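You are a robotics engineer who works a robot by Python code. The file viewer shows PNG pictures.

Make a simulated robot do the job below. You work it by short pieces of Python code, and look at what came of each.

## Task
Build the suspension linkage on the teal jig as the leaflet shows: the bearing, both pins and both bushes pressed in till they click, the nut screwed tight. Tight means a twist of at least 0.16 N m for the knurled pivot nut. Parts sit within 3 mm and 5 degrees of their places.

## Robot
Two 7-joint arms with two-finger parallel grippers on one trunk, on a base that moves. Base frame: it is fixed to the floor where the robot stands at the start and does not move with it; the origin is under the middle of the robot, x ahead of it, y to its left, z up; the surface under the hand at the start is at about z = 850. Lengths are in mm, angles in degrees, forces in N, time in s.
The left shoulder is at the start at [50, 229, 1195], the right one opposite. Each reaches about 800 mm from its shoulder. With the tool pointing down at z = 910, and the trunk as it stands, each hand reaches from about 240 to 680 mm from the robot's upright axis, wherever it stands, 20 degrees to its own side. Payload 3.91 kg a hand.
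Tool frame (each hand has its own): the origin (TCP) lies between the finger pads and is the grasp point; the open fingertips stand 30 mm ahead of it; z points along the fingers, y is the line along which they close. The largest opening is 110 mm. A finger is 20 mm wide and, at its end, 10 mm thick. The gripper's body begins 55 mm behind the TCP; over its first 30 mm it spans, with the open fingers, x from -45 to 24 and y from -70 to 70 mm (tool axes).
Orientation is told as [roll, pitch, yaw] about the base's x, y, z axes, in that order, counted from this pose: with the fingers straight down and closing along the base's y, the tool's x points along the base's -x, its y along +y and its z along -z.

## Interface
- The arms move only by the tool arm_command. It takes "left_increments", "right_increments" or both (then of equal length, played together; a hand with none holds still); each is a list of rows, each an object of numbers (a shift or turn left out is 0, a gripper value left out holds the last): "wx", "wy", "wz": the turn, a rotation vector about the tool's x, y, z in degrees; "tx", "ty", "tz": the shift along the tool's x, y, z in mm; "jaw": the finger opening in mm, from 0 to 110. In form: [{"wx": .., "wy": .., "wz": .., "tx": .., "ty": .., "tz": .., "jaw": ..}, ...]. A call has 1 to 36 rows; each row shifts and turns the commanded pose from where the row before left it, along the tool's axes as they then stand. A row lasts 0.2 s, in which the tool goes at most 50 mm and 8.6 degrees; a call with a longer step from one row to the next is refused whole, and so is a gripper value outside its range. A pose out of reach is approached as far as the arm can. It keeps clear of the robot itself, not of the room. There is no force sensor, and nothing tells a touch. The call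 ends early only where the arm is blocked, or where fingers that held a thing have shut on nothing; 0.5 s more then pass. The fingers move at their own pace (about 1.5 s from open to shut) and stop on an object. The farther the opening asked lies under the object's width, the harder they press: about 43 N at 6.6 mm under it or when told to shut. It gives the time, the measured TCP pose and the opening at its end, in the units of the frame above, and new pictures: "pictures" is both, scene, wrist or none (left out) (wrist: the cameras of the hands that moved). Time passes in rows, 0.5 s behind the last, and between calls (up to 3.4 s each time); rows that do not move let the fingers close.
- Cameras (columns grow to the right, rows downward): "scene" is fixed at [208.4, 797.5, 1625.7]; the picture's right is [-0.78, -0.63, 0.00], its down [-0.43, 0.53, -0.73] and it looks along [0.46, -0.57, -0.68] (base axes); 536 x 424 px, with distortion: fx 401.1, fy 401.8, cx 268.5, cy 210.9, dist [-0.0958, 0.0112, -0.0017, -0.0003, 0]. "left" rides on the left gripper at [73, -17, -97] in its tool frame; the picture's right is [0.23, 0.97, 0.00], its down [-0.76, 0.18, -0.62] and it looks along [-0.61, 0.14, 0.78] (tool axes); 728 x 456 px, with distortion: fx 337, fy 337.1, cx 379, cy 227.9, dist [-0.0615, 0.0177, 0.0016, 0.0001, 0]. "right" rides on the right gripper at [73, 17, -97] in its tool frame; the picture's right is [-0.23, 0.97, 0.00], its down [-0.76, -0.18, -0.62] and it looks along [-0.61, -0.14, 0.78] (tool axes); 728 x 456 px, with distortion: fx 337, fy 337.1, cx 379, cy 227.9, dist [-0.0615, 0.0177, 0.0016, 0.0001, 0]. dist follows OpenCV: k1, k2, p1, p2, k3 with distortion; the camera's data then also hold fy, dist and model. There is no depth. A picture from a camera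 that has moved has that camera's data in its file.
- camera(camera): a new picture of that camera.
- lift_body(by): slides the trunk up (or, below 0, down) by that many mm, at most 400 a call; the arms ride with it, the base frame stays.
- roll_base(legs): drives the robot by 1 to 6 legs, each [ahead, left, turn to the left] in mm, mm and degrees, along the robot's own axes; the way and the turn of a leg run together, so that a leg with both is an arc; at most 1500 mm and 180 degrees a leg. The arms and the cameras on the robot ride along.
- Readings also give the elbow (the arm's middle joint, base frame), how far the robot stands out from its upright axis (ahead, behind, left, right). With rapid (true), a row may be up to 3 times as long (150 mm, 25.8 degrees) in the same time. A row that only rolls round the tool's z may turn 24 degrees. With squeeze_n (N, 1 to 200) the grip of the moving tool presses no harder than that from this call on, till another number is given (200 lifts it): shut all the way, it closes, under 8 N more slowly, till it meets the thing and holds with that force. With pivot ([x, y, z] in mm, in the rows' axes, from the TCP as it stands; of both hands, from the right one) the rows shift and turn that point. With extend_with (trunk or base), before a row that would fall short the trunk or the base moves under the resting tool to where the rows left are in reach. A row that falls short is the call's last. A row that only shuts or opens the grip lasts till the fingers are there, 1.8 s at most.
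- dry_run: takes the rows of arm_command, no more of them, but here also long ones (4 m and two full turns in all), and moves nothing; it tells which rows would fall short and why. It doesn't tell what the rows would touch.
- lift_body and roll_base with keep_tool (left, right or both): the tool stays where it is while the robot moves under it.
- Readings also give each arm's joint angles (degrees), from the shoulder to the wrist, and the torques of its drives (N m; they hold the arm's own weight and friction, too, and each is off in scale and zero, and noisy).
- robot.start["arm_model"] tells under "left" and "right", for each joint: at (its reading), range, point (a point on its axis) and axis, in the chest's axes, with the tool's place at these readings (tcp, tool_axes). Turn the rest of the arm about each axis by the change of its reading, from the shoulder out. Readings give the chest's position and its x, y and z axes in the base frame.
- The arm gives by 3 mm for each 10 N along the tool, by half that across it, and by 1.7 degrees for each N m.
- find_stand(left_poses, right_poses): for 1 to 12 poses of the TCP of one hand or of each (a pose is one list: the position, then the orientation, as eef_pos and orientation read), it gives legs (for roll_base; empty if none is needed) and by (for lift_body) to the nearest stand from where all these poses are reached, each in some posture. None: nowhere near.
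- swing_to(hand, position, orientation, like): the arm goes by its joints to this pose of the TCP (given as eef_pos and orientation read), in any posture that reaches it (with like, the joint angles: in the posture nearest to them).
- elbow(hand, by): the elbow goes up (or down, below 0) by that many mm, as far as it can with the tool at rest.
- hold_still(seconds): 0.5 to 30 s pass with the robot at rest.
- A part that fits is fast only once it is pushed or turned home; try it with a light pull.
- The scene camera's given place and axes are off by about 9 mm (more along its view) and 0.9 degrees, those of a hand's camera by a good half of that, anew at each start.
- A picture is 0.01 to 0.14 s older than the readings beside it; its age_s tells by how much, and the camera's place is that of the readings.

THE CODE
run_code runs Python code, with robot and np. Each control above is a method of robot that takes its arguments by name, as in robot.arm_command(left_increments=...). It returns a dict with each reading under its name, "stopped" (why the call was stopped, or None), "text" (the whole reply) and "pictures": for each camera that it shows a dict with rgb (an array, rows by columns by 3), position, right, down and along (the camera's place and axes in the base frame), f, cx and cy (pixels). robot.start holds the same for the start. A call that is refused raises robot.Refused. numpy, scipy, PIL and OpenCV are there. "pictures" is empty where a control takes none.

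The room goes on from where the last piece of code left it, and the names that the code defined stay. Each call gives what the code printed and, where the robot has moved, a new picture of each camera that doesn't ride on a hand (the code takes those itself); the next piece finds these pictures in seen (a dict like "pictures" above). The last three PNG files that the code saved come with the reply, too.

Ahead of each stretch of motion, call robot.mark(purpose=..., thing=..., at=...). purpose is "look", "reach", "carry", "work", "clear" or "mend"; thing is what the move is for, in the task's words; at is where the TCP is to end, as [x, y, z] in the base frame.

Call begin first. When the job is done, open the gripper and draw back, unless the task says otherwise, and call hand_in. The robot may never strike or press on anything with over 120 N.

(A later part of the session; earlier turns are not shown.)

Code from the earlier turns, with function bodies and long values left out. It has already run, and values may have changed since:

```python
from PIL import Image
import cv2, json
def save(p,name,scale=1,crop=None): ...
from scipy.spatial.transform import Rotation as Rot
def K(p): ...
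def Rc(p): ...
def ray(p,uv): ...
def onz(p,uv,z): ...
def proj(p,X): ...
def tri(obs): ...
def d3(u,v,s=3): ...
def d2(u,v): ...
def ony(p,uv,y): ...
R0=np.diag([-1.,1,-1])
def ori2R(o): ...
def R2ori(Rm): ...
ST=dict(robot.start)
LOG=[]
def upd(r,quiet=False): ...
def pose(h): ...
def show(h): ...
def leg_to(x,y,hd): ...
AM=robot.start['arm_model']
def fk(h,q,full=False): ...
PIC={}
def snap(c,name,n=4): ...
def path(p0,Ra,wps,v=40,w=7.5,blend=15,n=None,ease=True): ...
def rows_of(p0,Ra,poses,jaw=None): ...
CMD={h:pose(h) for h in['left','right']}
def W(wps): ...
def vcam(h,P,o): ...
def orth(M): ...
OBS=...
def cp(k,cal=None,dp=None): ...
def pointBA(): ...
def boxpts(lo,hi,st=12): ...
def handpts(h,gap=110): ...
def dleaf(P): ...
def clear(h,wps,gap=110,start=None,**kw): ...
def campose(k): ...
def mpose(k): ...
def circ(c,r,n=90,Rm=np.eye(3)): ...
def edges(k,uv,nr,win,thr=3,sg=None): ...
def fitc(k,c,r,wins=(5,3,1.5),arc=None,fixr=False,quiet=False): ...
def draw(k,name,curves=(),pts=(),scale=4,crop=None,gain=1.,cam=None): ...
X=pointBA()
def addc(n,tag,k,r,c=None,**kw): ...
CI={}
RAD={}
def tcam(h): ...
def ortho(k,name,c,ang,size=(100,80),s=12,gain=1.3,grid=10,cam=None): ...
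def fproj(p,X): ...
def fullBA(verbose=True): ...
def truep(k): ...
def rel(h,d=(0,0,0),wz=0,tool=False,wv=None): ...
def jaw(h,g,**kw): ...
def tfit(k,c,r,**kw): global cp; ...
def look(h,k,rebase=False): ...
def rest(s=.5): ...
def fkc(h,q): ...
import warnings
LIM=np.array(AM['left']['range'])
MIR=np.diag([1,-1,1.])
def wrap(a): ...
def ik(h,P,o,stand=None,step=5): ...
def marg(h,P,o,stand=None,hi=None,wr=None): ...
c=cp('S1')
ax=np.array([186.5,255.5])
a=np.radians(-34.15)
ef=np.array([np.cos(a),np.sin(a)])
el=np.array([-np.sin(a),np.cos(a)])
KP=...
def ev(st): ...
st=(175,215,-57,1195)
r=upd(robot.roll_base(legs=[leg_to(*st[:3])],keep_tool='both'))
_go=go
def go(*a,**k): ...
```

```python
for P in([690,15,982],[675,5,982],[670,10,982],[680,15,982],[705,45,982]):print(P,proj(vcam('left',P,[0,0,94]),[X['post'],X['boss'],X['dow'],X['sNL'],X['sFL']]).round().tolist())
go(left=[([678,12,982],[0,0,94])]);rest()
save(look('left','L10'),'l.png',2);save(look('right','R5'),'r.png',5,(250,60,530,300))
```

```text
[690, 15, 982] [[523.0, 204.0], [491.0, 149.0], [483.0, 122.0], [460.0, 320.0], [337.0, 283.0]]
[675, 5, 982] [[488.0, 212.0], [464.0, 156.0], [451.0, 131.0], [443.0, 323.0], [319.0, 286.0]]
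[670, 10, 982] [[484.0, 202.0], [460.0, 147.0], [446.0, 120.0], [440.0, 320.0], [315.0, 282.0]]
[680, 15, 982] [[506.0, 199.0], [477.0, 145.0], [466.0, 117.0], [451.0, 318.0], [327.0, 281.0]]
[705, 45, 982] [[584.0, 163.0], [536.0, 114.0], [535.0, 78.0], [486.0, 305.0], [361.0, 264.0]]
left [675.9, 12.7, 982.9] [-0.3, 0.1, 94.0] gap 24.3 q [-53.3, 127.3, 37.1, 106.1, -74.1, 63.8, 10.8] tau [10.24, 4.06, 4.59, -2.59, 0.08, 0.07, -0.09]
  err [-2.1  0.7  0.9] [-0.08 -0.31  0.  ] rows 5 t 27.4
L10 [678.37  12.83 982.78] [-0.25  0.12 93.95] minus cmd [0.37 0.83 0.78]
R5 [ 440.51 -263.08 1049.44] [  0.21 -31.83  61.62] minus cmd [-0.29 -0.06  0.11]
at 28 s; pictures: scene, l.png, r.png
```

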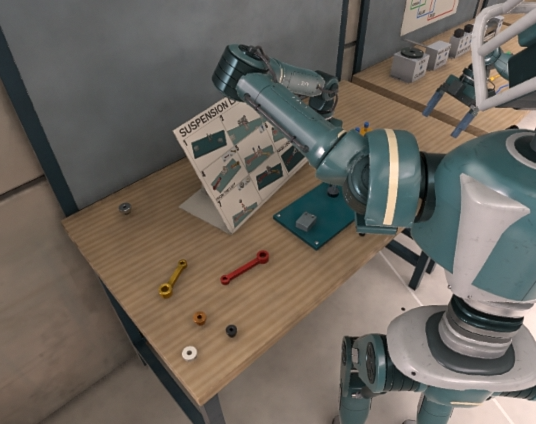

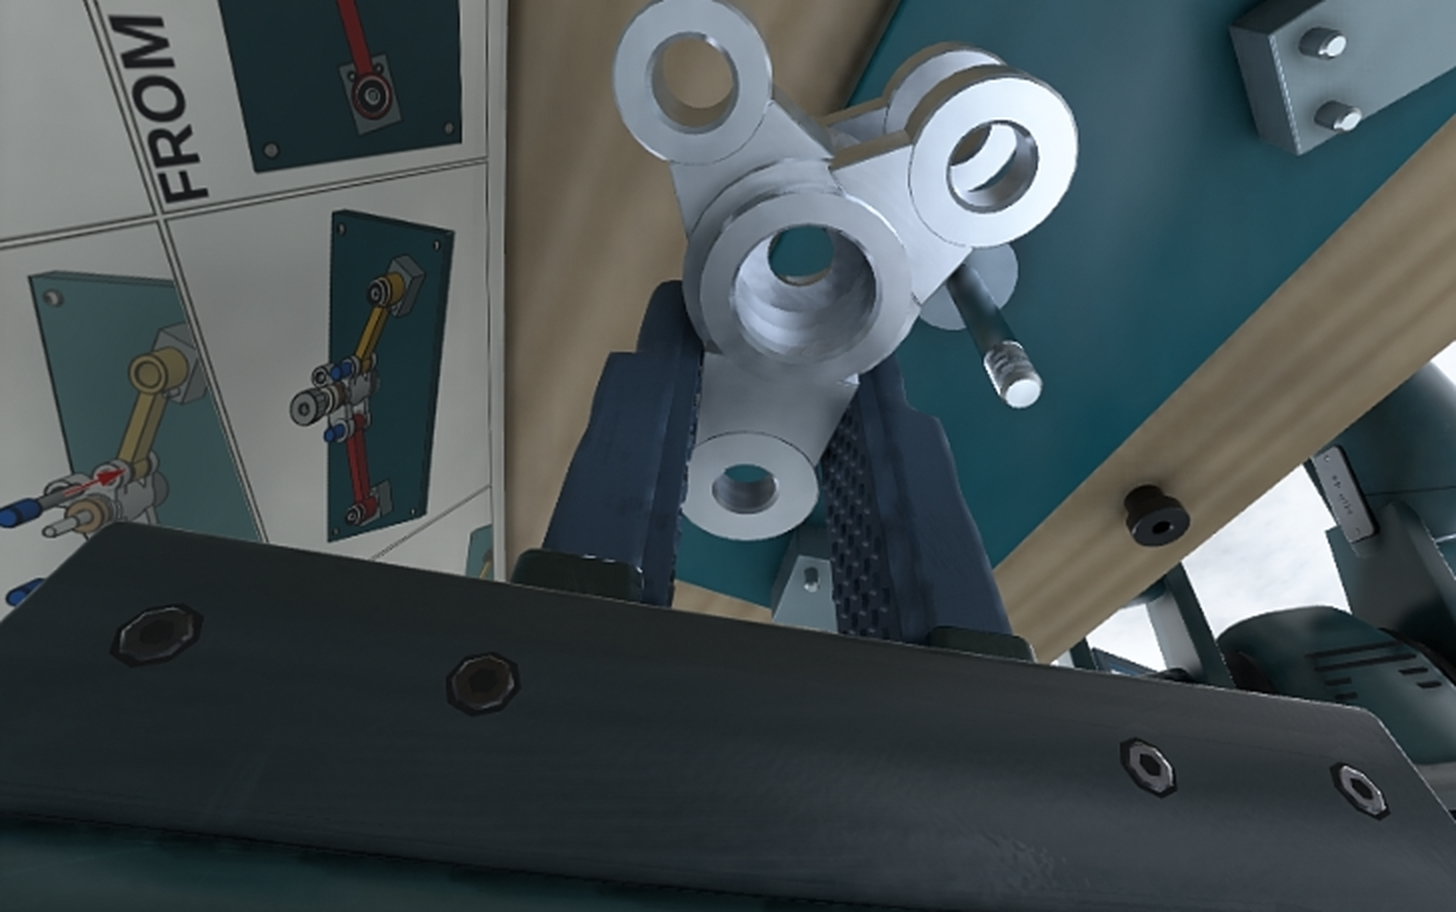

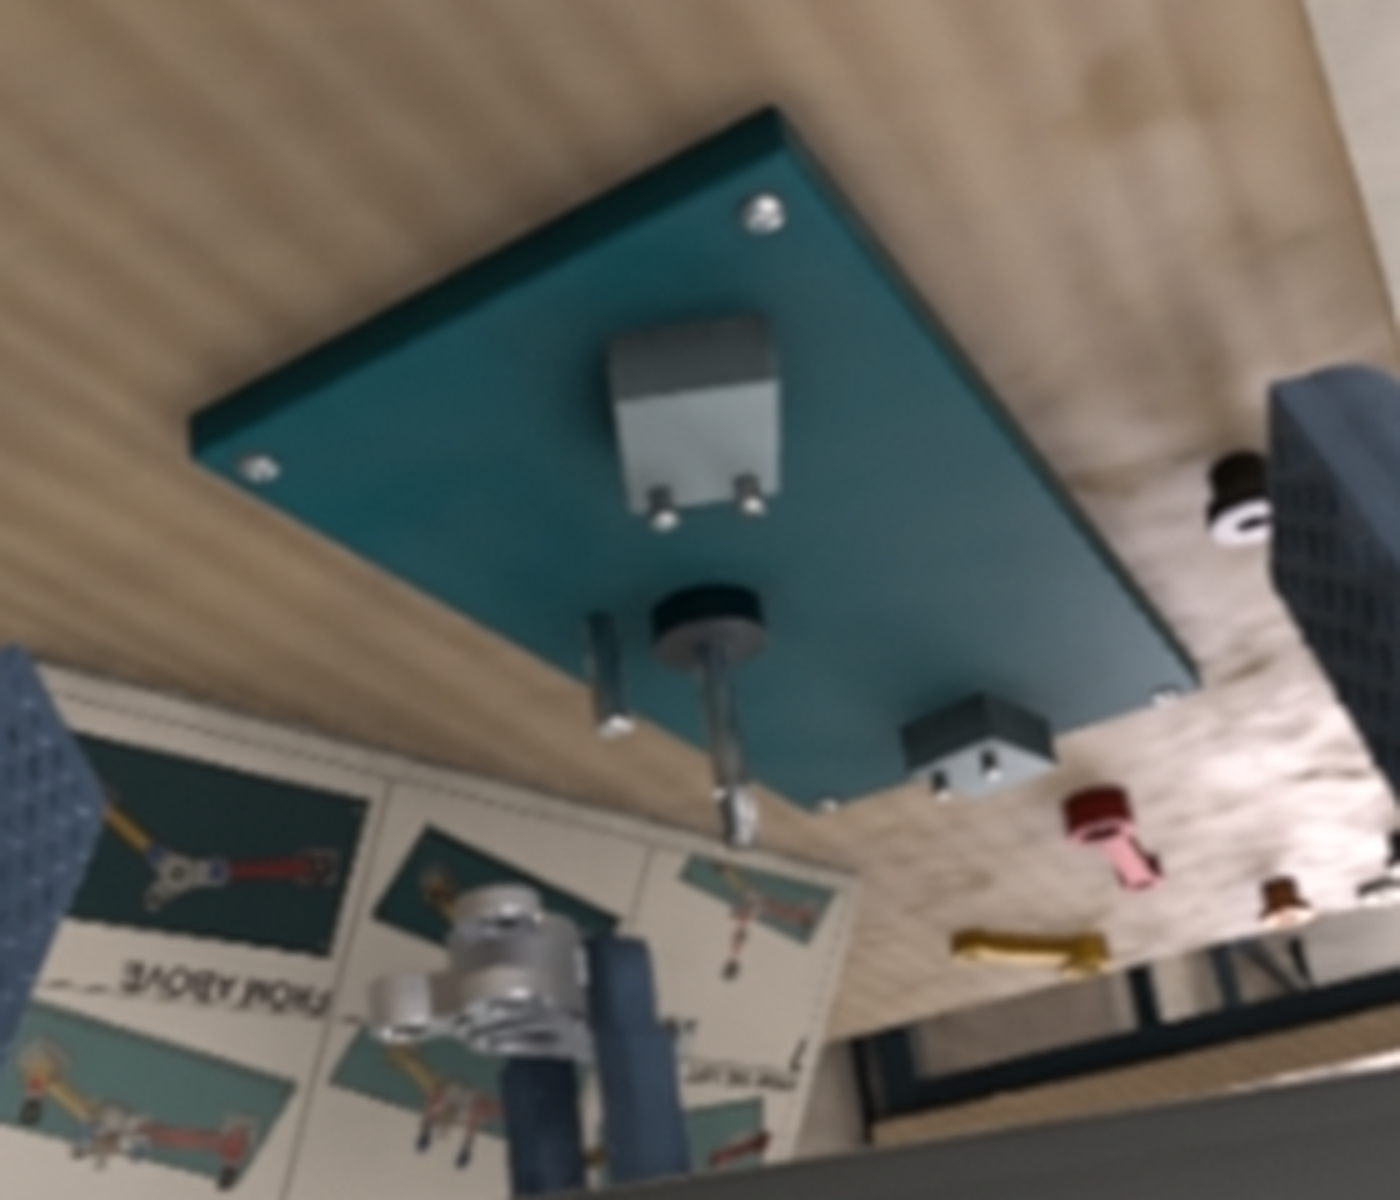

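```python
def mont(items,name,half=40,s=6,cols=3,gain=1.4):
    from PIL import ImageDraw
    T=2*half*s;out=Image.new('RGB',(cols*T,T*((len(items)+cols-1)//cols)));org=[]
    for i,(k,c) in enumerate(items):
        uv=np.round(fproj(cp(k),c)[0] if len(c)==3 else c).astype(int);o=uv-half
        im=Image.fromarray((255*(PIC[k]['rgb']/255.)**(1/gain)).astype('uint8')).crop((o[0],o[1],o[0]+2*half,o[1]+2*half)).resize((T,T),Image.BICUBIC);ImageDraw.Draw(im).text((4,4),k,fill=(255,255,0))
        out.paste(im,((i%cols)*T,(i//cols)*T));org.append((k,o))
    out.save(name)
    def back(u,v):
        i=int(v//T)*cols+int(u//T);k,o=org[i];return k,tuple(np.array(d3(u%T,v%T,s))+o)
    return back
q1=fitc('L10',onz(cp('L10'),d2(1022,392),938),3.5,wins=(2,1.5,1));q2=fitc('L10',X['boss'],17,wins=(4,2,1.2),arc=(60,230));q3=fitc('L8',X['boss'],17,wins=(5,3,1.2),arc=(20,170))
draw('L10','a.png',pts=[q1[2],q2[2]],curves=[circ([*q2[0][:2],z],5) for z in(875.2,921,938)],crop=(440,100,550,220),scale=9,gain=1.3)
Yb=[535,-80,882];Rb=[610,165,882]
bk=mont([('L1',Yb),('R0',Yb),('R1',Yb),('L10',(655,42)),('L0',Yb),('L1',Rb),('L0',Rb),('L10',[615,150,882]),('L8',[600,150,882])],'m.png')
```

```text
L10 c [613.34  14.22 938.  ] r 4.09 n 88 rms 0.05
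L10 c [613.82  13.93 875.22] r 17.15 n 34 rms 0.12
L8 c [612.92  13.74 875.22] r 17.19 n 24 rms 0.05
at 28 s; pictures: a.png, m.png
```

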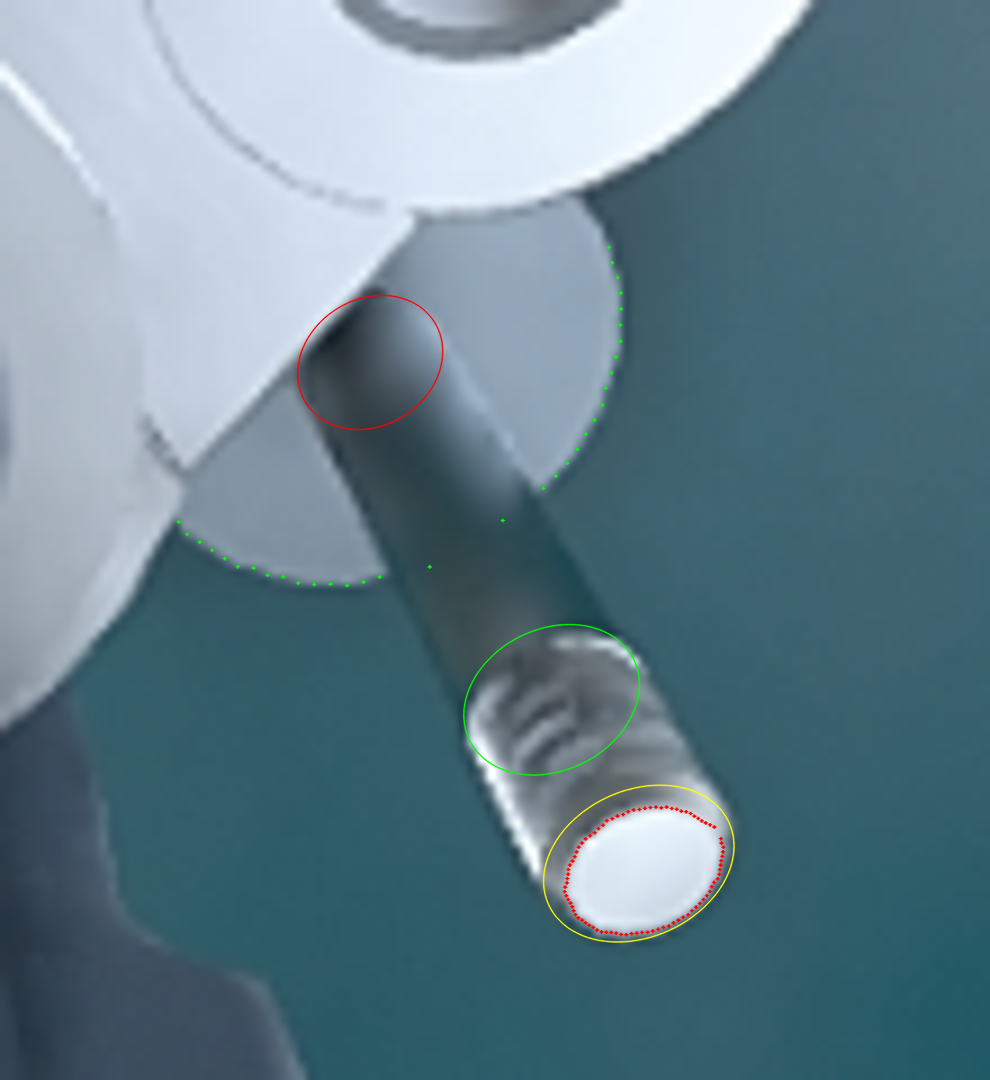

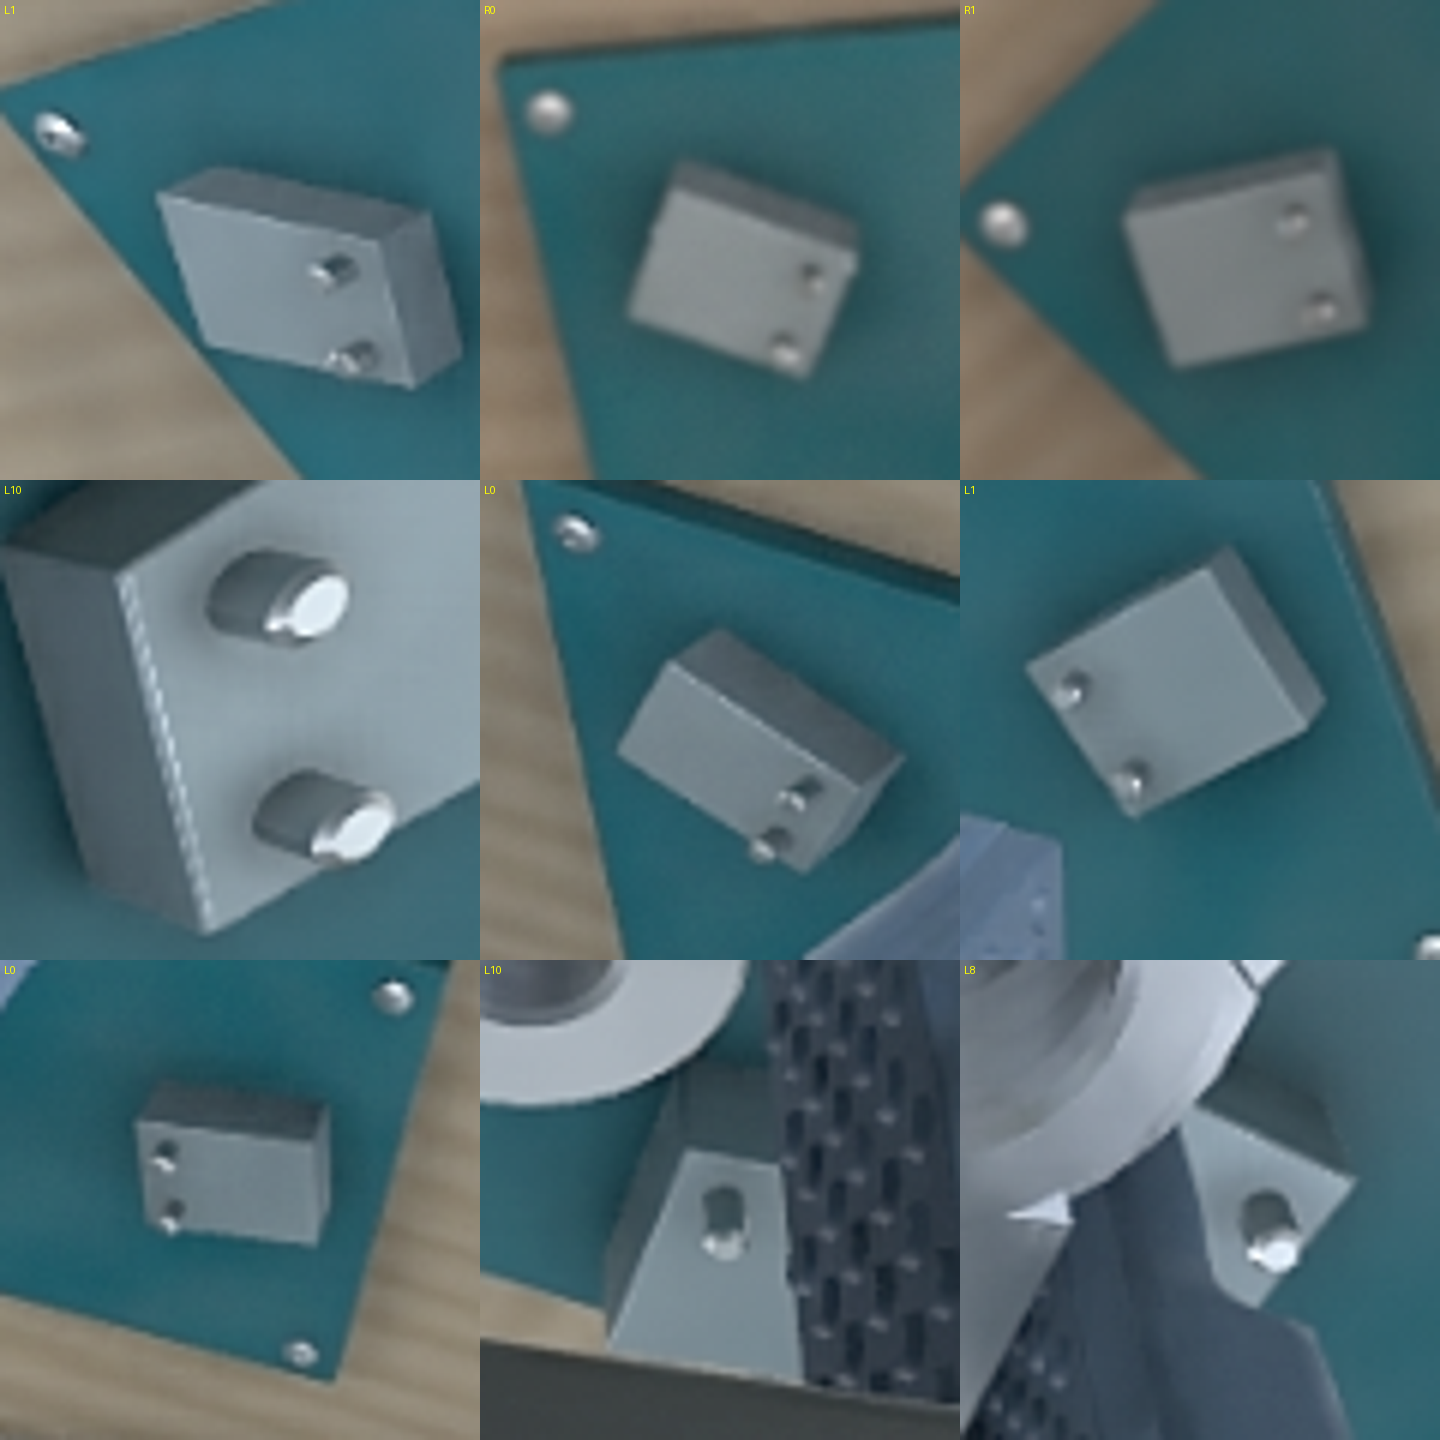

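```python
def addo(bk,d):
    for n,l in d.items():
        for uv in l:
            k,q=bk(*uv);OBS.setdefault(n,{})[k]=q
addo(bk,dict(Yc3=[(157,194),(675,186),(1122,214),(671,660)],Yc2=[(380,240),(857,260),(1328,172),(859,788),(206,936)],Yc1=[(414,389),(806,381),(1367,326),(806,873),(118,574)],Yc4=[(207,344),(626,316),(1174,369),(617,750)],
 Yp2=[(321,275),(815,281),(1292,224),(792,799),(365,825)],Yp1=[(338,361),(785,353),(1317,313),(762,851),(320,606)],
 Rc2=[(1025,668),(136,1121),(1359,1183)],Rc1=[(1134,819),(146,1225),(686,1149)],Rc3=[(1209,566),(315,1139)],Rc4=[(1308,729),(317,1245)],Rp2=[(1070,694),(163,1164),(1277,1254)],Rp1=[(1129,787),(170,1223),(725,1245)]))
b5=lambda u,v:('R5',tuple(np.array(d3(u,v,5))+[250,60]))
addo(b5,dict(Yp1=[(665,520)],Yp2=[(753,506)],Yc1=[(631,516)],Yc2=[(779,491)],Yc3=[(778,378)],Yc4=[(615,400)],Rc1=[(910,780)],Rc2=[(991,736)],Rc3=[(1058,764)],sNR=[(762,213)],sFR=[(257,468)],boss=[(711,643)],dow=[(615,727)],post=[(740,838)]))
OBS['boss'].pop('L1');OBS['post']['L10']=d2(1022,392);OBS['bush1']['L10']=d2(1161,526);OBS['bush1']['L8']=d2(1251,389);OBS['bush1'].pop('R2')
CI[('post','t','L10')]=q1[2];RAD[('post','t')]=4.1;CI[('boss','o','L10')]=q2[2];CI[('boss','o','L8')]=q3[2];RAD[('boss','o')]=17.15
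fullBA()
tH=np.array([24.78,0,2.4]);tD=tfit('L10',[47.7,-21.7,9],6.25,wins=(1.5,1,1))[0];tH=tfit('L10',tH,11.37,wins=(1.5,1,1))[0]
POST=(X['post']+X['boss'])[:2]/2;d=X['dow'][:2]-POST;psi=np.degrees(np.arctan2(d[1],d[0])-np.arctan2(tD[1]-tH[1],-(tD[0]-tH[0])));print(POST,psi,np.linalg.norm(d),np.linalg.norm((tD-tH)[:2]))
g=np.r_[POST,975]-ori2R([0,0,psi])@np.r_[tH[:2],0];print(g)
CMD['left']=(CMD['left'][0]+[.3,.6,.6],Rot.from_rotvec([-.08,-.15,0],degrees=True).as_matrix()@CMD['left'][1])
assert abs(psi-94)<3
go(left=[(g,[0,0,psi])],v=25);rest()
save(look('left','L11'),'l.png',2);save(look('right','R6'),'r.png',9,(340,160,450,290))
```

```text
{'scene': array([-0.58,  1.83, 10.85, -0.81, -0.39,  0.14]), 'left': array([-0.85, -0.06,  9.93, -0.76, -0.16, -0.39]), 'right': array([ 0.33, -0.15, -5.91, -0.28,  0.22, -0.12])} 0.5069198874508427
L0 [ 0.02  0.17  0.63  0.04 -0.09 -0.07]
L1 [-0.15 -0.08  0.11 -0.06  0.04  0.08]
L10 [-0.63  0.27 -0.23  0.03  0.04 -0.01]
L3 [-0.16 -0.28  0.1  -0.02  0.05 -0.06]
L4 [ 0.07 -0.49  0.08 -0.03 -0.03  0.01]
L5 [ 0.08  1.14 -0.65  0.03 -0.01  0.05]
L8 [ 0.16 -0.22 -0.32 -0.02 -0.04  0.  ]
R0 [-0.1  -0.15  0.03 -0.01  0.   -0.08]
R1 [ 0.32  0.02  0.03 -0.01 -0.06  0.04]
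R2 [ 0.07  0.01  0.07 -0.03 -0.02  0.01]
R5 [ 0.12  0.12  0.11  0.   -0.    0.  ]
sNR [ 501.1  -114.76  865.81] {}
sFR [ 635.87 -134.1   865.85] {}
sNL [545.63 198.2  865.87] {}
sFL [680.15 179.3  865.94] {}
post [612.94  14.31 938.15] {'t': 4.08}
dow [636.45  -7.42 899.29] {}
boss [613.82  13.66 875.88] {'o': 17.29}
bush1 [475.25  89.69 869.5 ] {}
bush2 [545.38 512.34 870.06] {}
bearing [617.77 533.73 871.3 ] {'i': 6.09, 'o': 13.58}
redB [624.5  314.25 867.47] {'i': 9.39, 'o': 15.04}
redS [650.28 421.21 862.73] {'i': 6.08, 'o': 10.7}
yelB [733.24 531.2  867.72] {'i': 9.42, 'o': 14.62}
yelS [763.12 451.65 862.09] {'i': 5.54, 'o': 10.16}
lfL [739.05 302.13 856.66] {}
lfR [ 768.96 -116.11  856.83] {}
pin1 [ 704.13 -276.16  901.2 ] {}
pin2 [ 696.56 -326.16  900.41] {}
nut [1032.86  422.7   868.92] {'i': 5.38, 'o': 16.62}
washer [580.75 601.33 858.47] {'i': 5.57, 'o': 14.84}
rkH [895.28 440.4  880.77] {'i': 11.29}
rkY [916.54 418.4  878.23] {'i': 6.22, 'o': 11.15}
rkD [920.51 459.65 874.33] {'i': 6.22, 'o': 10.11}
rkR [856.44 444.68 880.87] {'i': 6.19, 'o': 13.17}
Yc3 [519.4  -87.43 882.63] {}
Yc2 [546.1  -50.21 882.93] {}
Yc1 [575.15 -70.63 883.7 ] {}
Yc4 [ 548.63 -108.8   882.5 ] {}
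Yp2 [546.57 -61.72 891.09] {}
Yp1 [563.36 -73.21 891.52] {}
Rc2 [587.78 137.42 883.18] {}
Rc1 [623.35 140.02 883.35] {}
Rc3 [584.69 183.34 882.15] {}
Rc4 [619.87 185.8  884.03] {}
Rp2 [594.37 146.69 891.01] {}
Rp1 [615.13 147.9  891.34] {}
L10 c [ 47.92 -21.7    9.  ] r 6.22 n 85 rms 0.03
L10 c [24.75  0.04  2.4 ] r 11.32 n 87 rms 0.05
[613.38  13.98] 93.96970215708794 31.46817772297346 31.774475392993352
[611.71  38.67 975.  ]
left [609.6, 39.1, 975.4] [-0.1, -0.2, 93.9] gap 24.3 q [-49.7, 127.4, 34.5, 120.8, -79.2, 60.7, 24.8] tau [8.49, 4.04, 4.24, -1.76, 0.04, -0.17, -0.01]
  err [-2.11  0.43  0.4 ] [ 0.21 -0.09 -0.07] rows 5 t 29.2
L11 [610.2   38.74 975.03] [-0.06 -0.17 93.96] minus cmd [-1.51  0.07  0.03]
R6 [ 440.5  -263.02 1049.48] [  0.21 -31.83  61.63] minus cmd [-0.29 -0.    0.16]
at 30 s; pictures: scene, l.png, r.png
```

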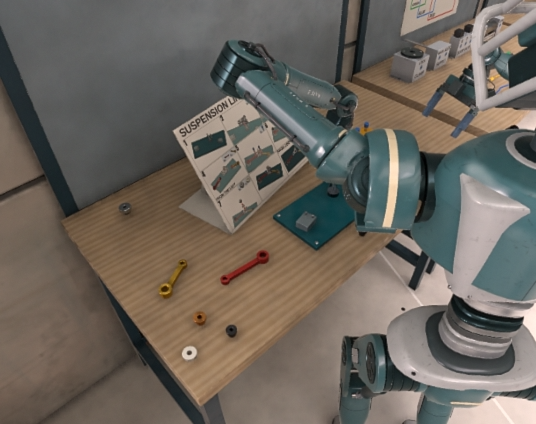

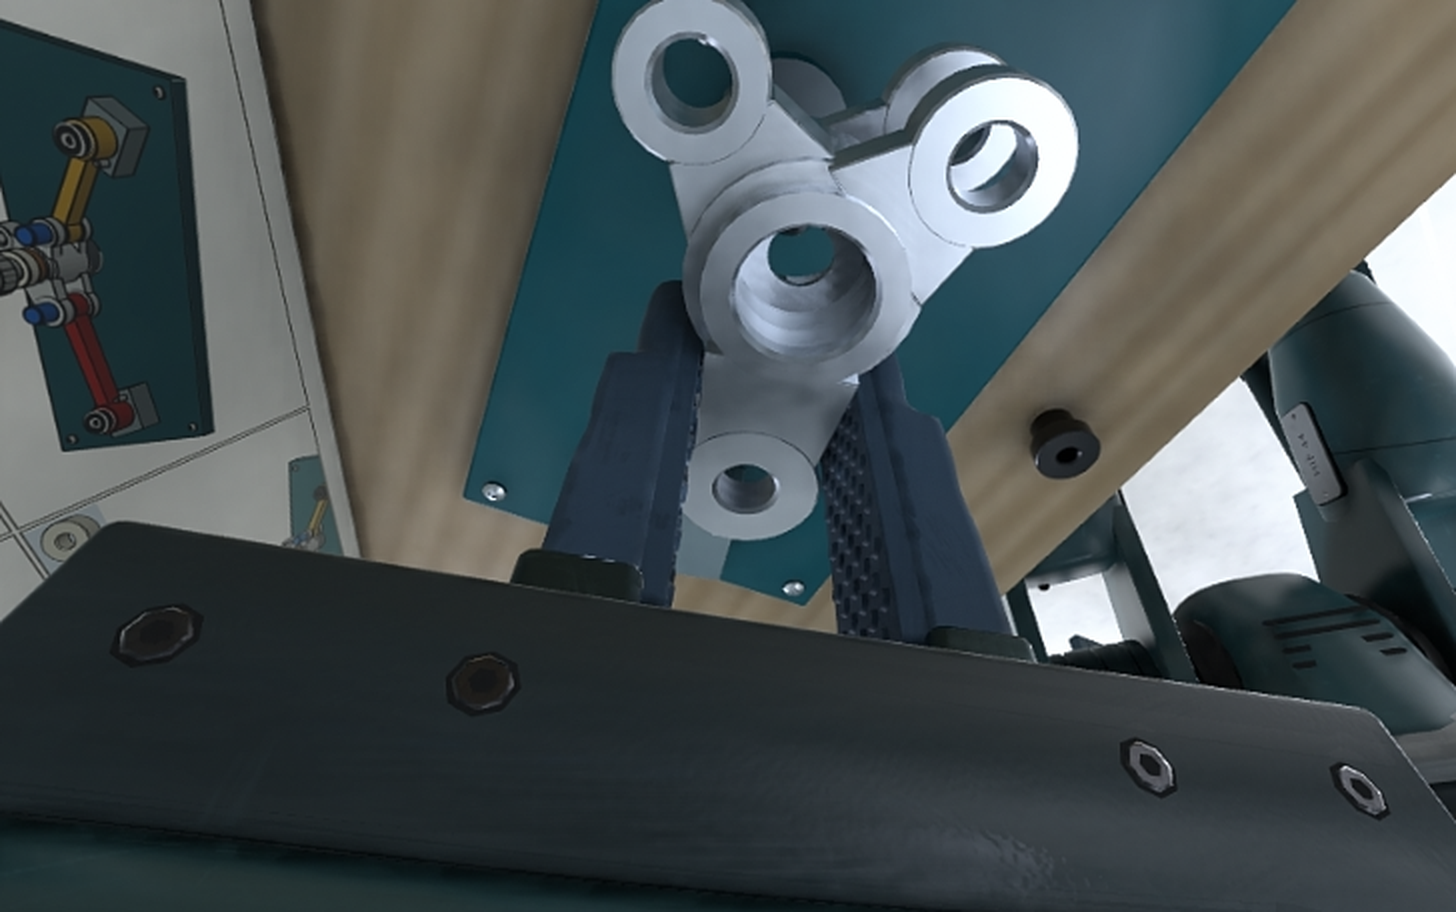

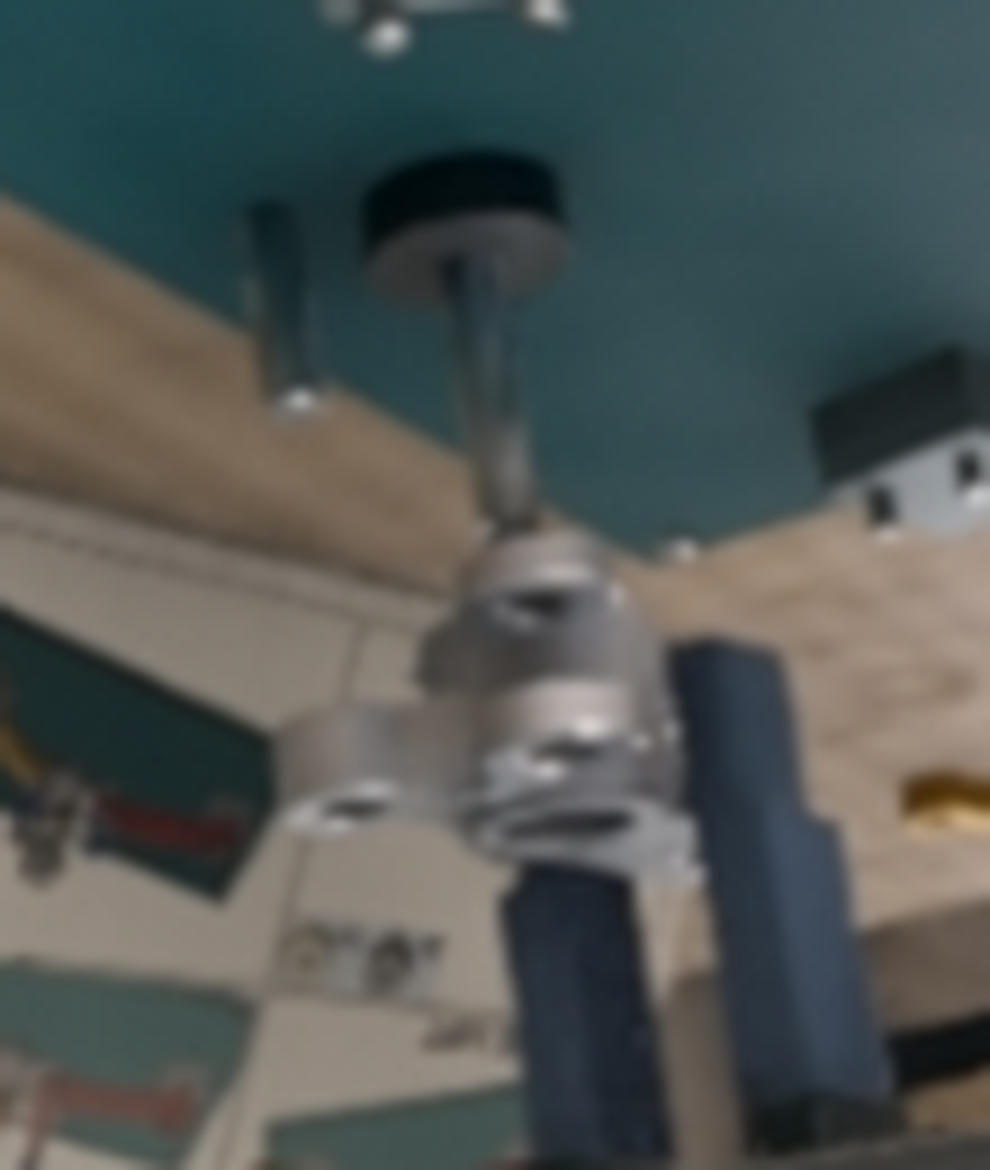

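```python
q=fitc('L11',X['boss'],17.2,wins=(3,1.5,1.2),arc=(180,290),fixr=True)
P,Q=truep('L11');print('hub',P+Q@tH,'bottom',P+Q@[tH[0],tH[1],32.4],'D',P+Q@tD)
draw('L11','a.png',pts=[q[2]],curves=[circ([*POST,938.2],4.1),circ(X['dow'],4),circ(P+Q@[tH[0],tH[1],32.4],5.5),circ(P+Q@[tH[0],tH[1],20],5.5)],crop=(310,0,460,190),scale=7,gain=1.5)
print(proj(cp('L11'),[X['sFL'],X['sNL'],X['bush1']]),d2(494,492),d2(793,589),d2(1068,455))
```

```text
L11 c [613.47  14.05 875.88] r 17.20 n 21 rms 0.09
hub [611.87  14.06 972.55] bottom [611.89  14.15 942.55] D [635.17  -7.54 965.9 ]
[[247.07 245.95]
 [396.93 293.86]
 [533.22 226.52]] (246.75, 245.75) (396.25, 294.25) (533.75, 227.25)
at 30 s; pictures: a.png
```

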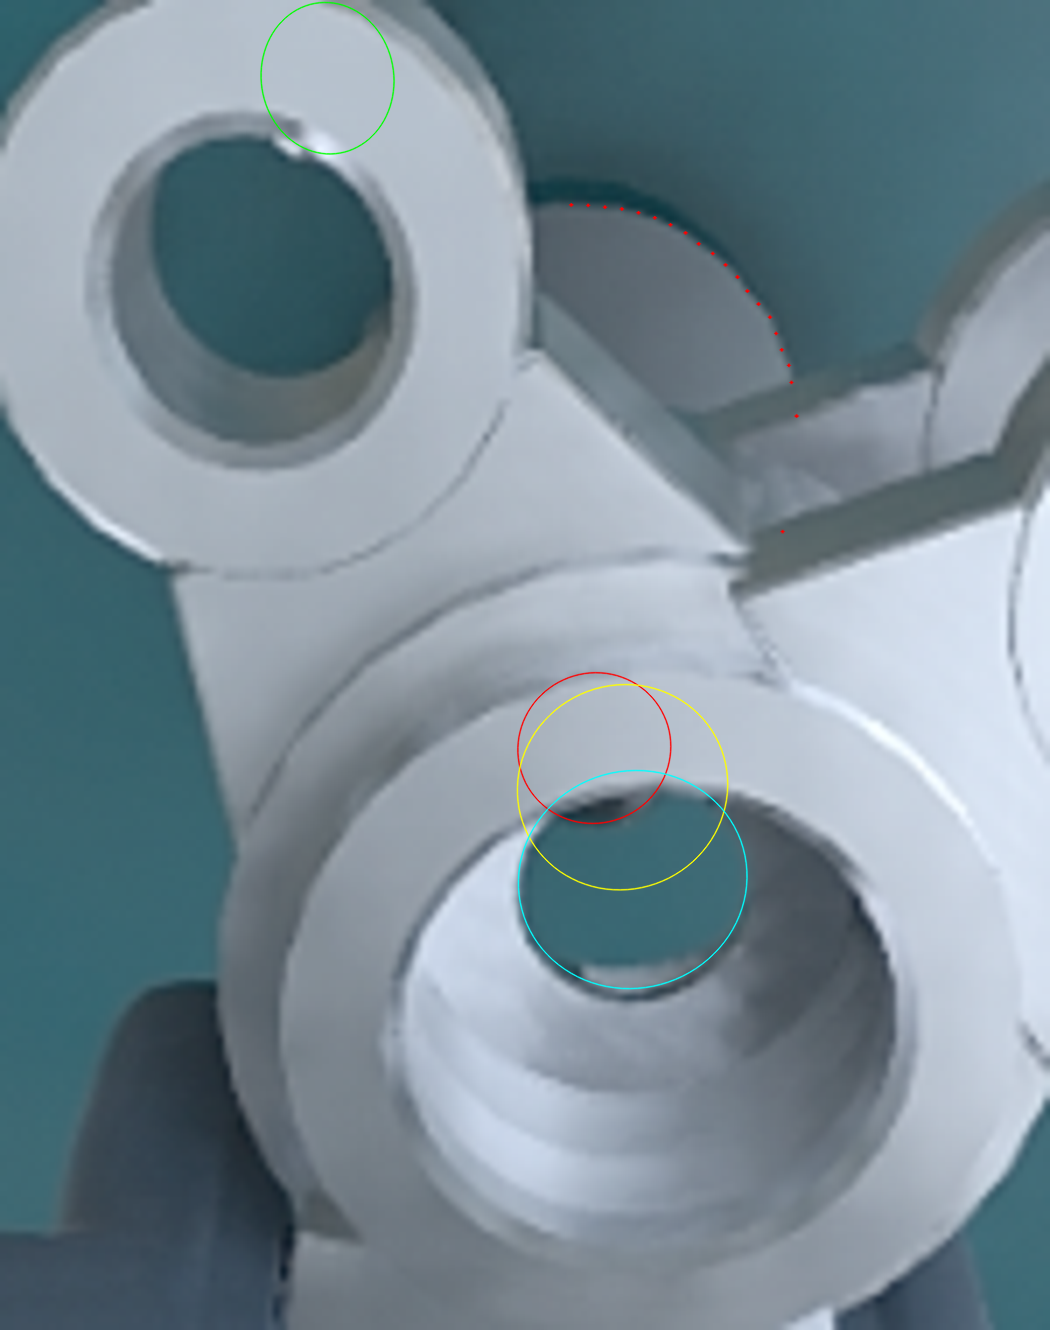

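```python
go(left=[rel('left',[1.4,-.1,-2.5])],n=2);rest()
look('left','L12');q=fitc('L12',X['boss'],17.2,wins=(3,1.5,1.2),arc=(180,290),fixr=True)
P,Q=truep('L12');e=q[0][:2]-(P+Q@[tH[0],tH[1],32.4])[:2];print('need',e)
if np.linalg.norm(e)<0.7:
    go(left=[rel('left',[*e,-2]),rel('left',[*e,-47])],v=8,blend=0)
    look('left','L13');tfit('L13',tH,11.37,wins=(3,1.5,1));tfit('L13',tD,6.25,wins=(3,1.5,1));save(PIC['L13'],'l.png',4,(280,0,560,280))
```

```text
left [612.0, 39.6, 972.4] [0.0, -0.2, 93.9] gap 24.3 q [-50.1, 127.4, 34.4, 120.5, -79.3, 60.5, 24.6] tau [8.36, 5.12, 4.52, -1.79, -0.03, -0.15, 0.03]
  err [-1.11  1.03 -0.1 ] [ 0.2   0.01 -0.07] rows 2 t 30.3
L12 [611.64  39.46 972.14] [-0.01 -0.21 93.94] minus cmd [-1.47  0.88 -0.36]
L12 c [615.11  13.73 875.88] r 17.20 n 21 rms 0.13
need [ 1.82 -1.15]
at 31 s; pictures: scene
```

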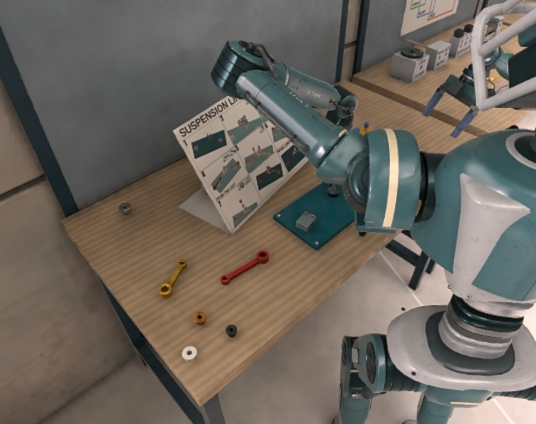

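```python
def shift(k1,k2,Xw,half=12):
    """where world point Xw (as projected in k1) is found in k2, minus its projection there"""
    u1=fproj(cp(k1),Xw)[0];u2=fproj(cp(k2),Xw)[0];S_=8
    def cr(k,u,h):return cv2.warpAffine(PIC[k]['rgb'],np.array([[1/S_,0,u[0]-h],[0,1/S_,u[1]-h]]),(2*h*S_+1,2*h*S_+1),flags=cv2.INTER_CUBIC|cv2.WARP_INVERSE_MAP)
    m=cv2.matchTemplate(cr(k2,u2,half+6),cr(k1,u1,half),cv2.TM_CCOEFF_NORMED);j=np.unravel_index(m.argmax(),m.shape);d=np.array(j[::-1])/S_-6
    return d,onz(cp(k2),u2+d,Xw[2])-Xw,round(float(m.max()),3)
for n in['sFL','sNL','bush1']:print(n,shift('L11','L12',X[n]))
draw('L12','a.png',pts=[q[2]],curves=[circ([*POST,938.2],4.1),circ(X['dow'],4),circ(X['boss'],17.2)],crop=(310,0,460,190),scale=7,gain=1.5)
for l in LOG[-5:]:print(l['t'],l['left_eef_pos'],l['left_orientation'],l['left_joint angles'],l['chest position'],l['chest axes'][2])
print(campose('L11')[0],campose('L12')[0])
```

```text
sFL (array([-0.25,  0.25]), array([0.18, 0.34, 0.  ]), 0.966)
sNL (array([-0.75,  0.25]), array([0.53, 0.54, 0.  ]), 0.981)
bush1 (array([-1.5 ,  0.62]), array([0.73, 0.87, 0.  ]), 0.974)
27.9 [678.9, 12.9, 983.2] [-0.3, 0.1, 94.0] [-53.2, 127.2, 37.0, 106.0, -74.1, 63.9, 10.6] [175.8, 215.7, 1193.6] [0.0001, 0.0, 1.0]
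29.2 [609.6, 39.1, 975.4] [-0.1, -0.2, 93.9] [-49.7, 127.4, 34.5, 120.8, -79.2, 60.7, 24.8] [175.7, 215.7, 1193.6] [0.0, -0.0001, 1.0]
29.7 [609.8, 39.2, 975.3] [0.0, -0.2, 93.9] [-49.8, 127.3, 34.5, 120.7, -79.1, 60.8, 24.8] [175.8, 215.7, 1193.6] [0.0001, 0.0, 1.0]
30.3 [612.0, 39.6, 972.4] [0.0, -0.2, 93.9] [-50.1, 127.4, 34.4, 120.5, -79.3, 60.5, 24.6] [175.7, 215.6, 1193.6] [0.0001, -0.0001, 1.0]
30.8 [611.9, 39.6, 972.5] [0.0, -0.2, 93.9] [-50.1, 127.4, 34.4, 120.5, -79.3, 60.5, 24.6] [175.7, 215.7, 1193.6] [0.0001, 0.0, 1.0]
[610.6   38.28 974.75] [611.38  39.31 971.77]
at 31 s; pictures: a.png
```

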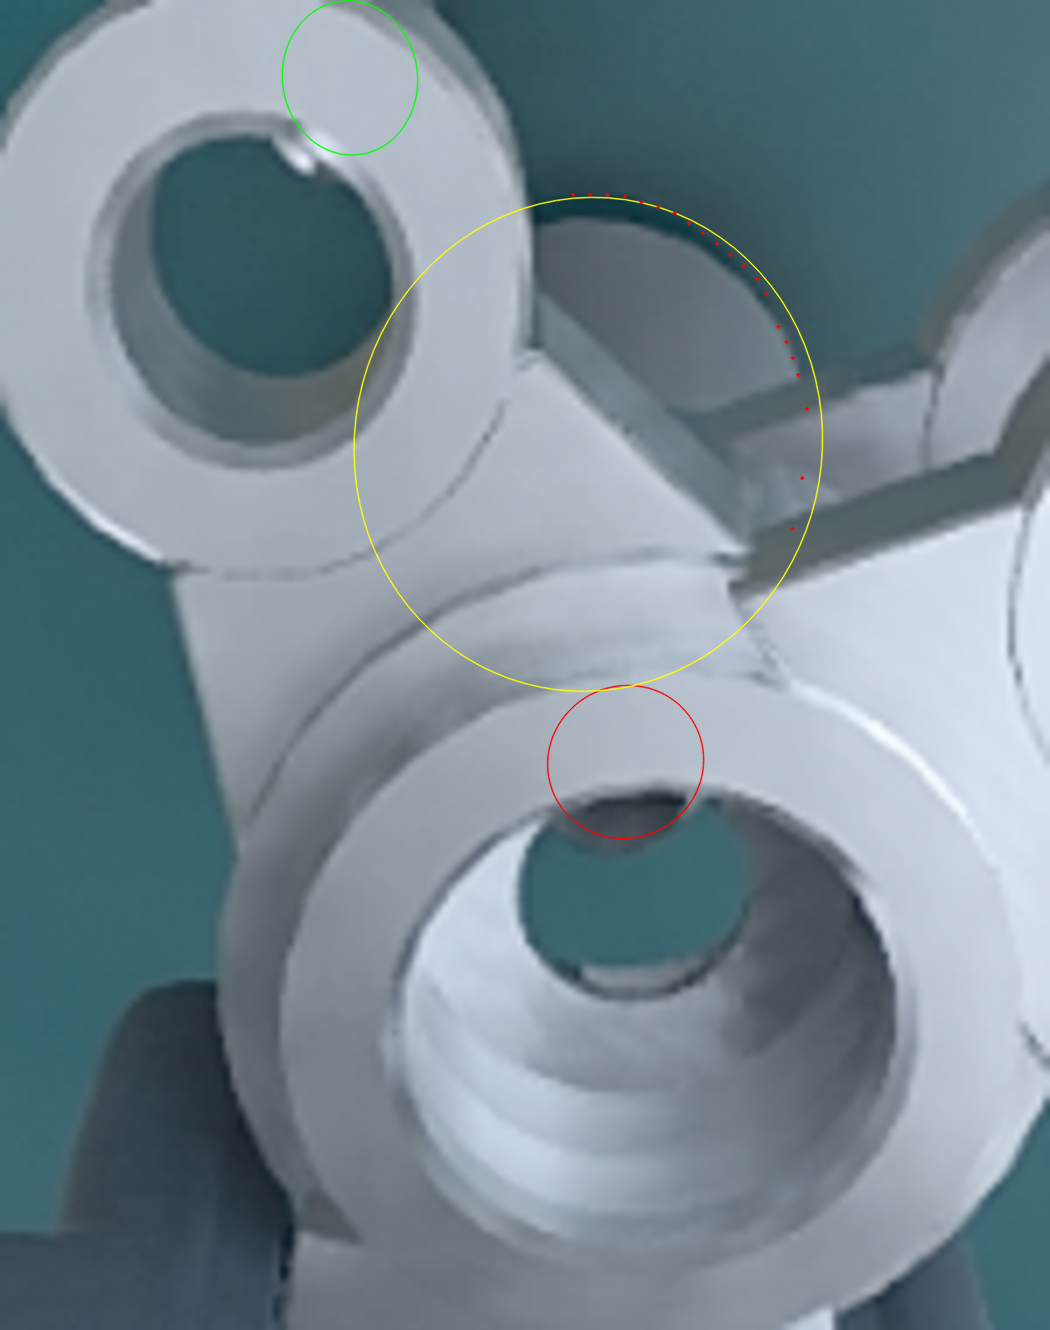

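```python
q=fitc('L12',[614.5,15,875.88],17.2,wins=(1.5,1.2,1.),arc=(195,290),fixr=True)
P,Q=truep('L12');hb=(P+Q@[tH[0],tH[1],32.4])[:2];print('need',q[0][:2]-hb)
for k in['L11','L12']:
    t=fitc(k,[*POST,938.2],4.3,wins=(2,1.2,1.),arc=(50,130),fixr=True);P,Q=truep(k);print(t[0][:2]-(P+Q@[tH[0],tH[1],32.4])[:2])
draw('L12','a.png',pts=[q[2],t[2]],crop=(360,10,450,150),scale=7,gain=1.5)
```

```text
L12 c [613.84  15.09 875.88] r 17.20 n 20 rms 0.10
need [0.54 0.2 ]
L11 c [613.48  13.97 938.2 ] r 4.30 n 15 rms 0.05
[ 1.59 -0.18]
L12 c [612.82  14.48 938.2 ] r 4.30 n 12 rms 0.12
[-0.48 -0.41]
at 31 s; pictures: a.png
```

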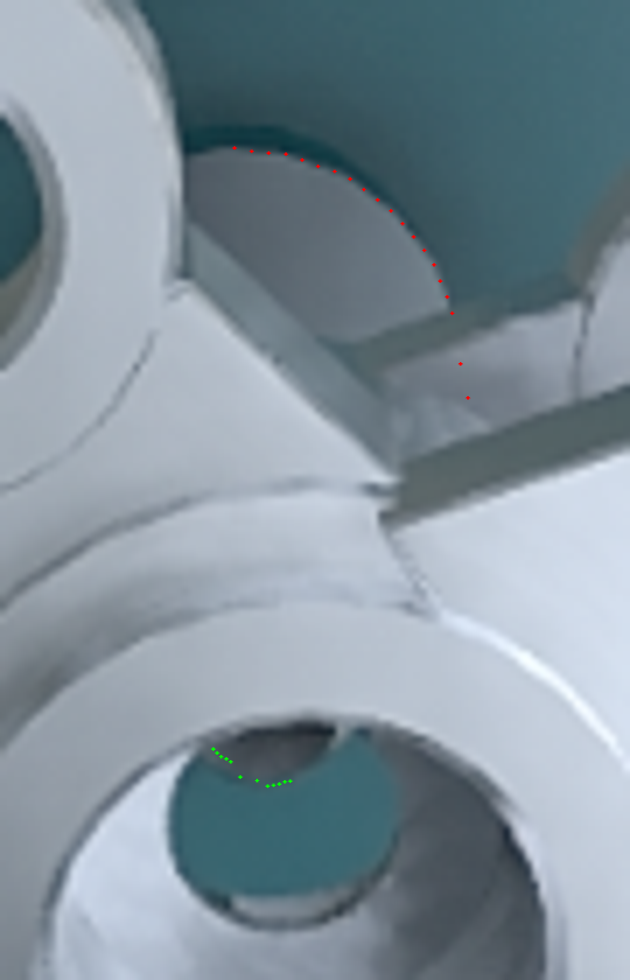

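```python
go(left=[rel('left',[.2,0,-9])],v=5)
look('left','L13');a=tfit('L13',tD,6.25,wins=(3,1.5,1))[0]
if np.linalg.norm(a-tD)<0.3 and mpose('L13')[0][2]-CMD['left'][0][2]<1.5:
    go(left=[rel('left',[0,0,-39])],v=10);rest()
    look('left','L13');tfit('L13',tH,11.37,wins=(3,1.5,1));tfit('L13',tD,6.25,wins=(3,1.5,1))
draw('L13','a.png',curves=[circ([*POST,938.2],4.1),circ(X['dow'],4)],crop=(290,0,560,280),scale=4,gain=1.2)
```

```text
left [611.9, 40.2, 962.8] [0.0, -0.2, 93.9] gap 24.3 q [-51.4, 127.7, 33.7, 120.2, -80.5, 59.1, 25.0] tau [8.43, 4.83, 4.35, -1.91, 0.01, -0.12, 0.0]
  err [-1.41  1.63 -0.7 ] [ 0.2   0.01 -0.07] rows 4 t 31.9
L13 [611.37  39.27 962.98] [-0.01 -0.24 93.91] minus cmd [-1.94  0.7  -0.52]
L13 c [ 47.91 -21.72   9.  ] r 6.22 n 90 rms 0.03
left [612.3, 39.9, 923.0] [0.0, -0.2, 93.9] gap 24.3 q [-55.9, 131.4, 29.9, 118.7, -83.9, 51.6, 27.2] tau [9.03, 3.2, 4.13, -1.43, 0.0, 0.06, -0.04]
  err [-1.01  1.33 -1.5 ] [ 0.2   0.01 -0.07] rows 6 t 33.4
L13 [611.87  38.85 923.6 ] [ 0.04 -0.17 93.9 ] minus cmd [-1.44  0.27 -0.9 ]
L13 c [24.75  0.04  2.4 ] r 11.31 n 77 rms 0.05
L13 c [ 47.91 -21.73   9.  ] r 6.22 n 89 rms 0.03
at 34 s; pictures: scene, a.png
```

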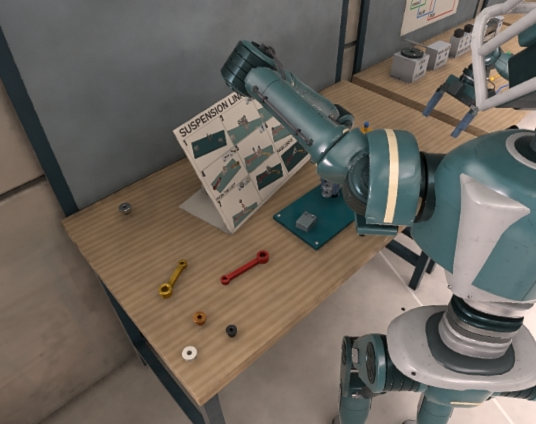

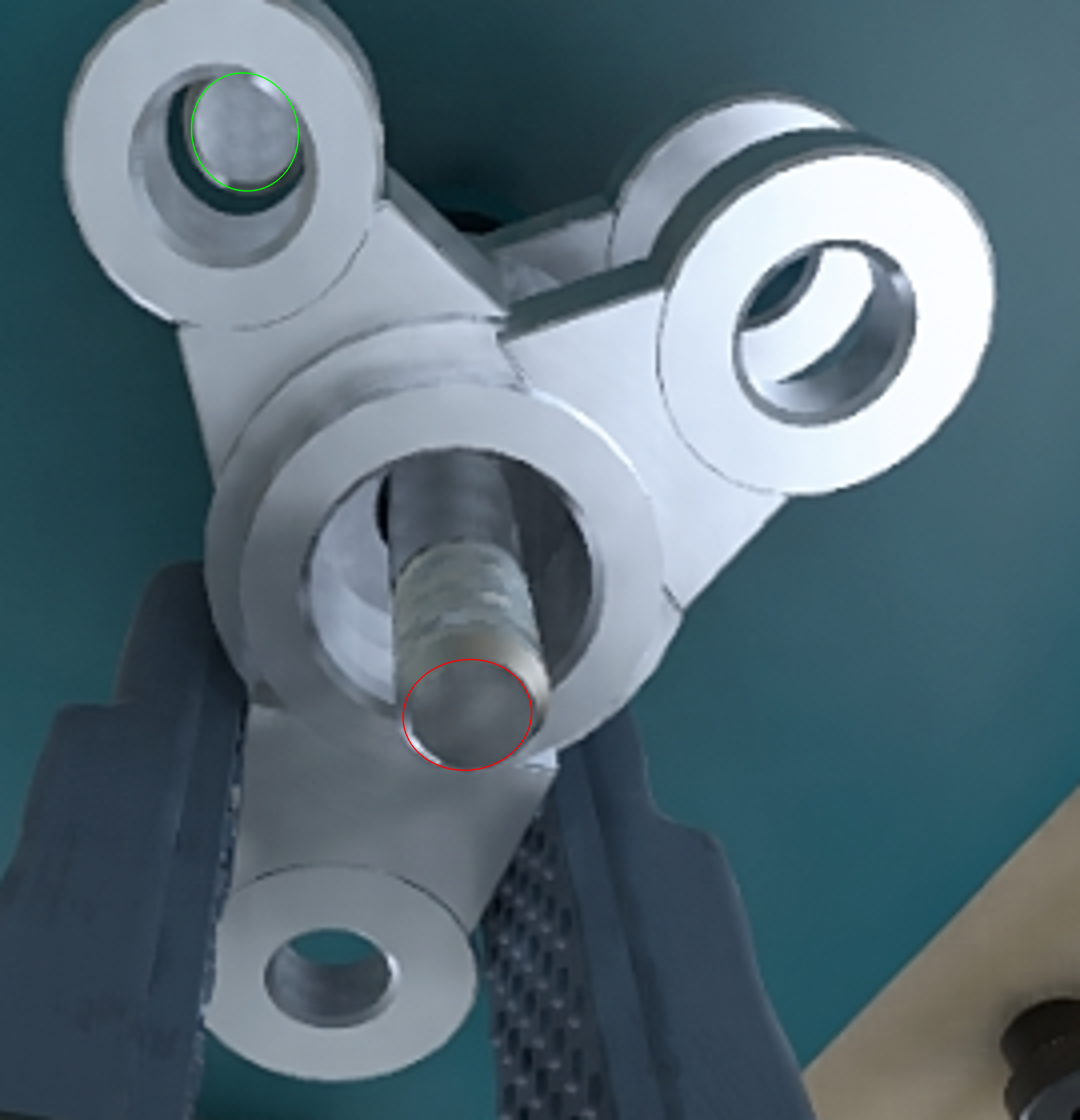

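```python
addc('post','t','L13',4.1,c=[*POST,938.2],wins=(1.5,1.2,1));addc('dow','t','L13',4,wins=(1.5,1.2,1))
go(left=[rel('left',[0,0,-16])],v=6);rest()
look('left','L14');tfit('L14',tH,11.37,wins=(3,1.5,1));tfit('L14',tD,6.25,wins=(3,1.5,1))
addc('post','t','L14',4.1,c=[*POST,938.2],wins=(2.5,1.2,1));addc('dow','t','L14',4,wins=(2,1.2,1))
draw('L14','a.png',pts=[CI[('post','t','L14')],CI[('dow','t','L14')]],crop=(290,0,560,280),scale=4,gain=1.2);save(look('right','R7'),'r.png',9,(340,160,450,250))
```

```text
L13 c [613.    13.86 938.2 ] r 4.03 n 76 rms 0.06
L13 c [636.37  -7.31 899.29] r 4.20 n 64 rms 0.09
left [610.5, 39.7, 909.7] [0.1, 0.1, 93.8] gap 24.3 q [-58.1, 132.1, 29.5, 117.9, -85.7, 49.5, 28.0] tau [7.64, 2.77, 2.66, -1.43, -0.13, 0.2, 0.07]
  err [-2.81  1.13  1.2 ] [-0.11  0.09 -0.17] rows 5 t 35.1
L14 [611.19  39.05 909.86] [ 0.04  0.12 93.79] minus cmd [-2.12  0.48  1.36]
L14 c [24.75  0.04  2.4 ] r 11.32 n 74 rms 0.05
L14 c [ 47.9  -21.73   9.  ] r 6.22 n 87 rms 0.04
L14 c [613.03  13.89 938.2 ] r 4.20 n 32 rms 0.06
L14 c [636.29  -7.47 899.29] r 4.10 n 65 rms 0.09
R7 [ 439.16 -262.4  1049.38] [  0.15 -31.8   61.67] minus cmd [-1.64  0.62  0.06]
at 36 s; pictures: scene, a.png, r.png
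```

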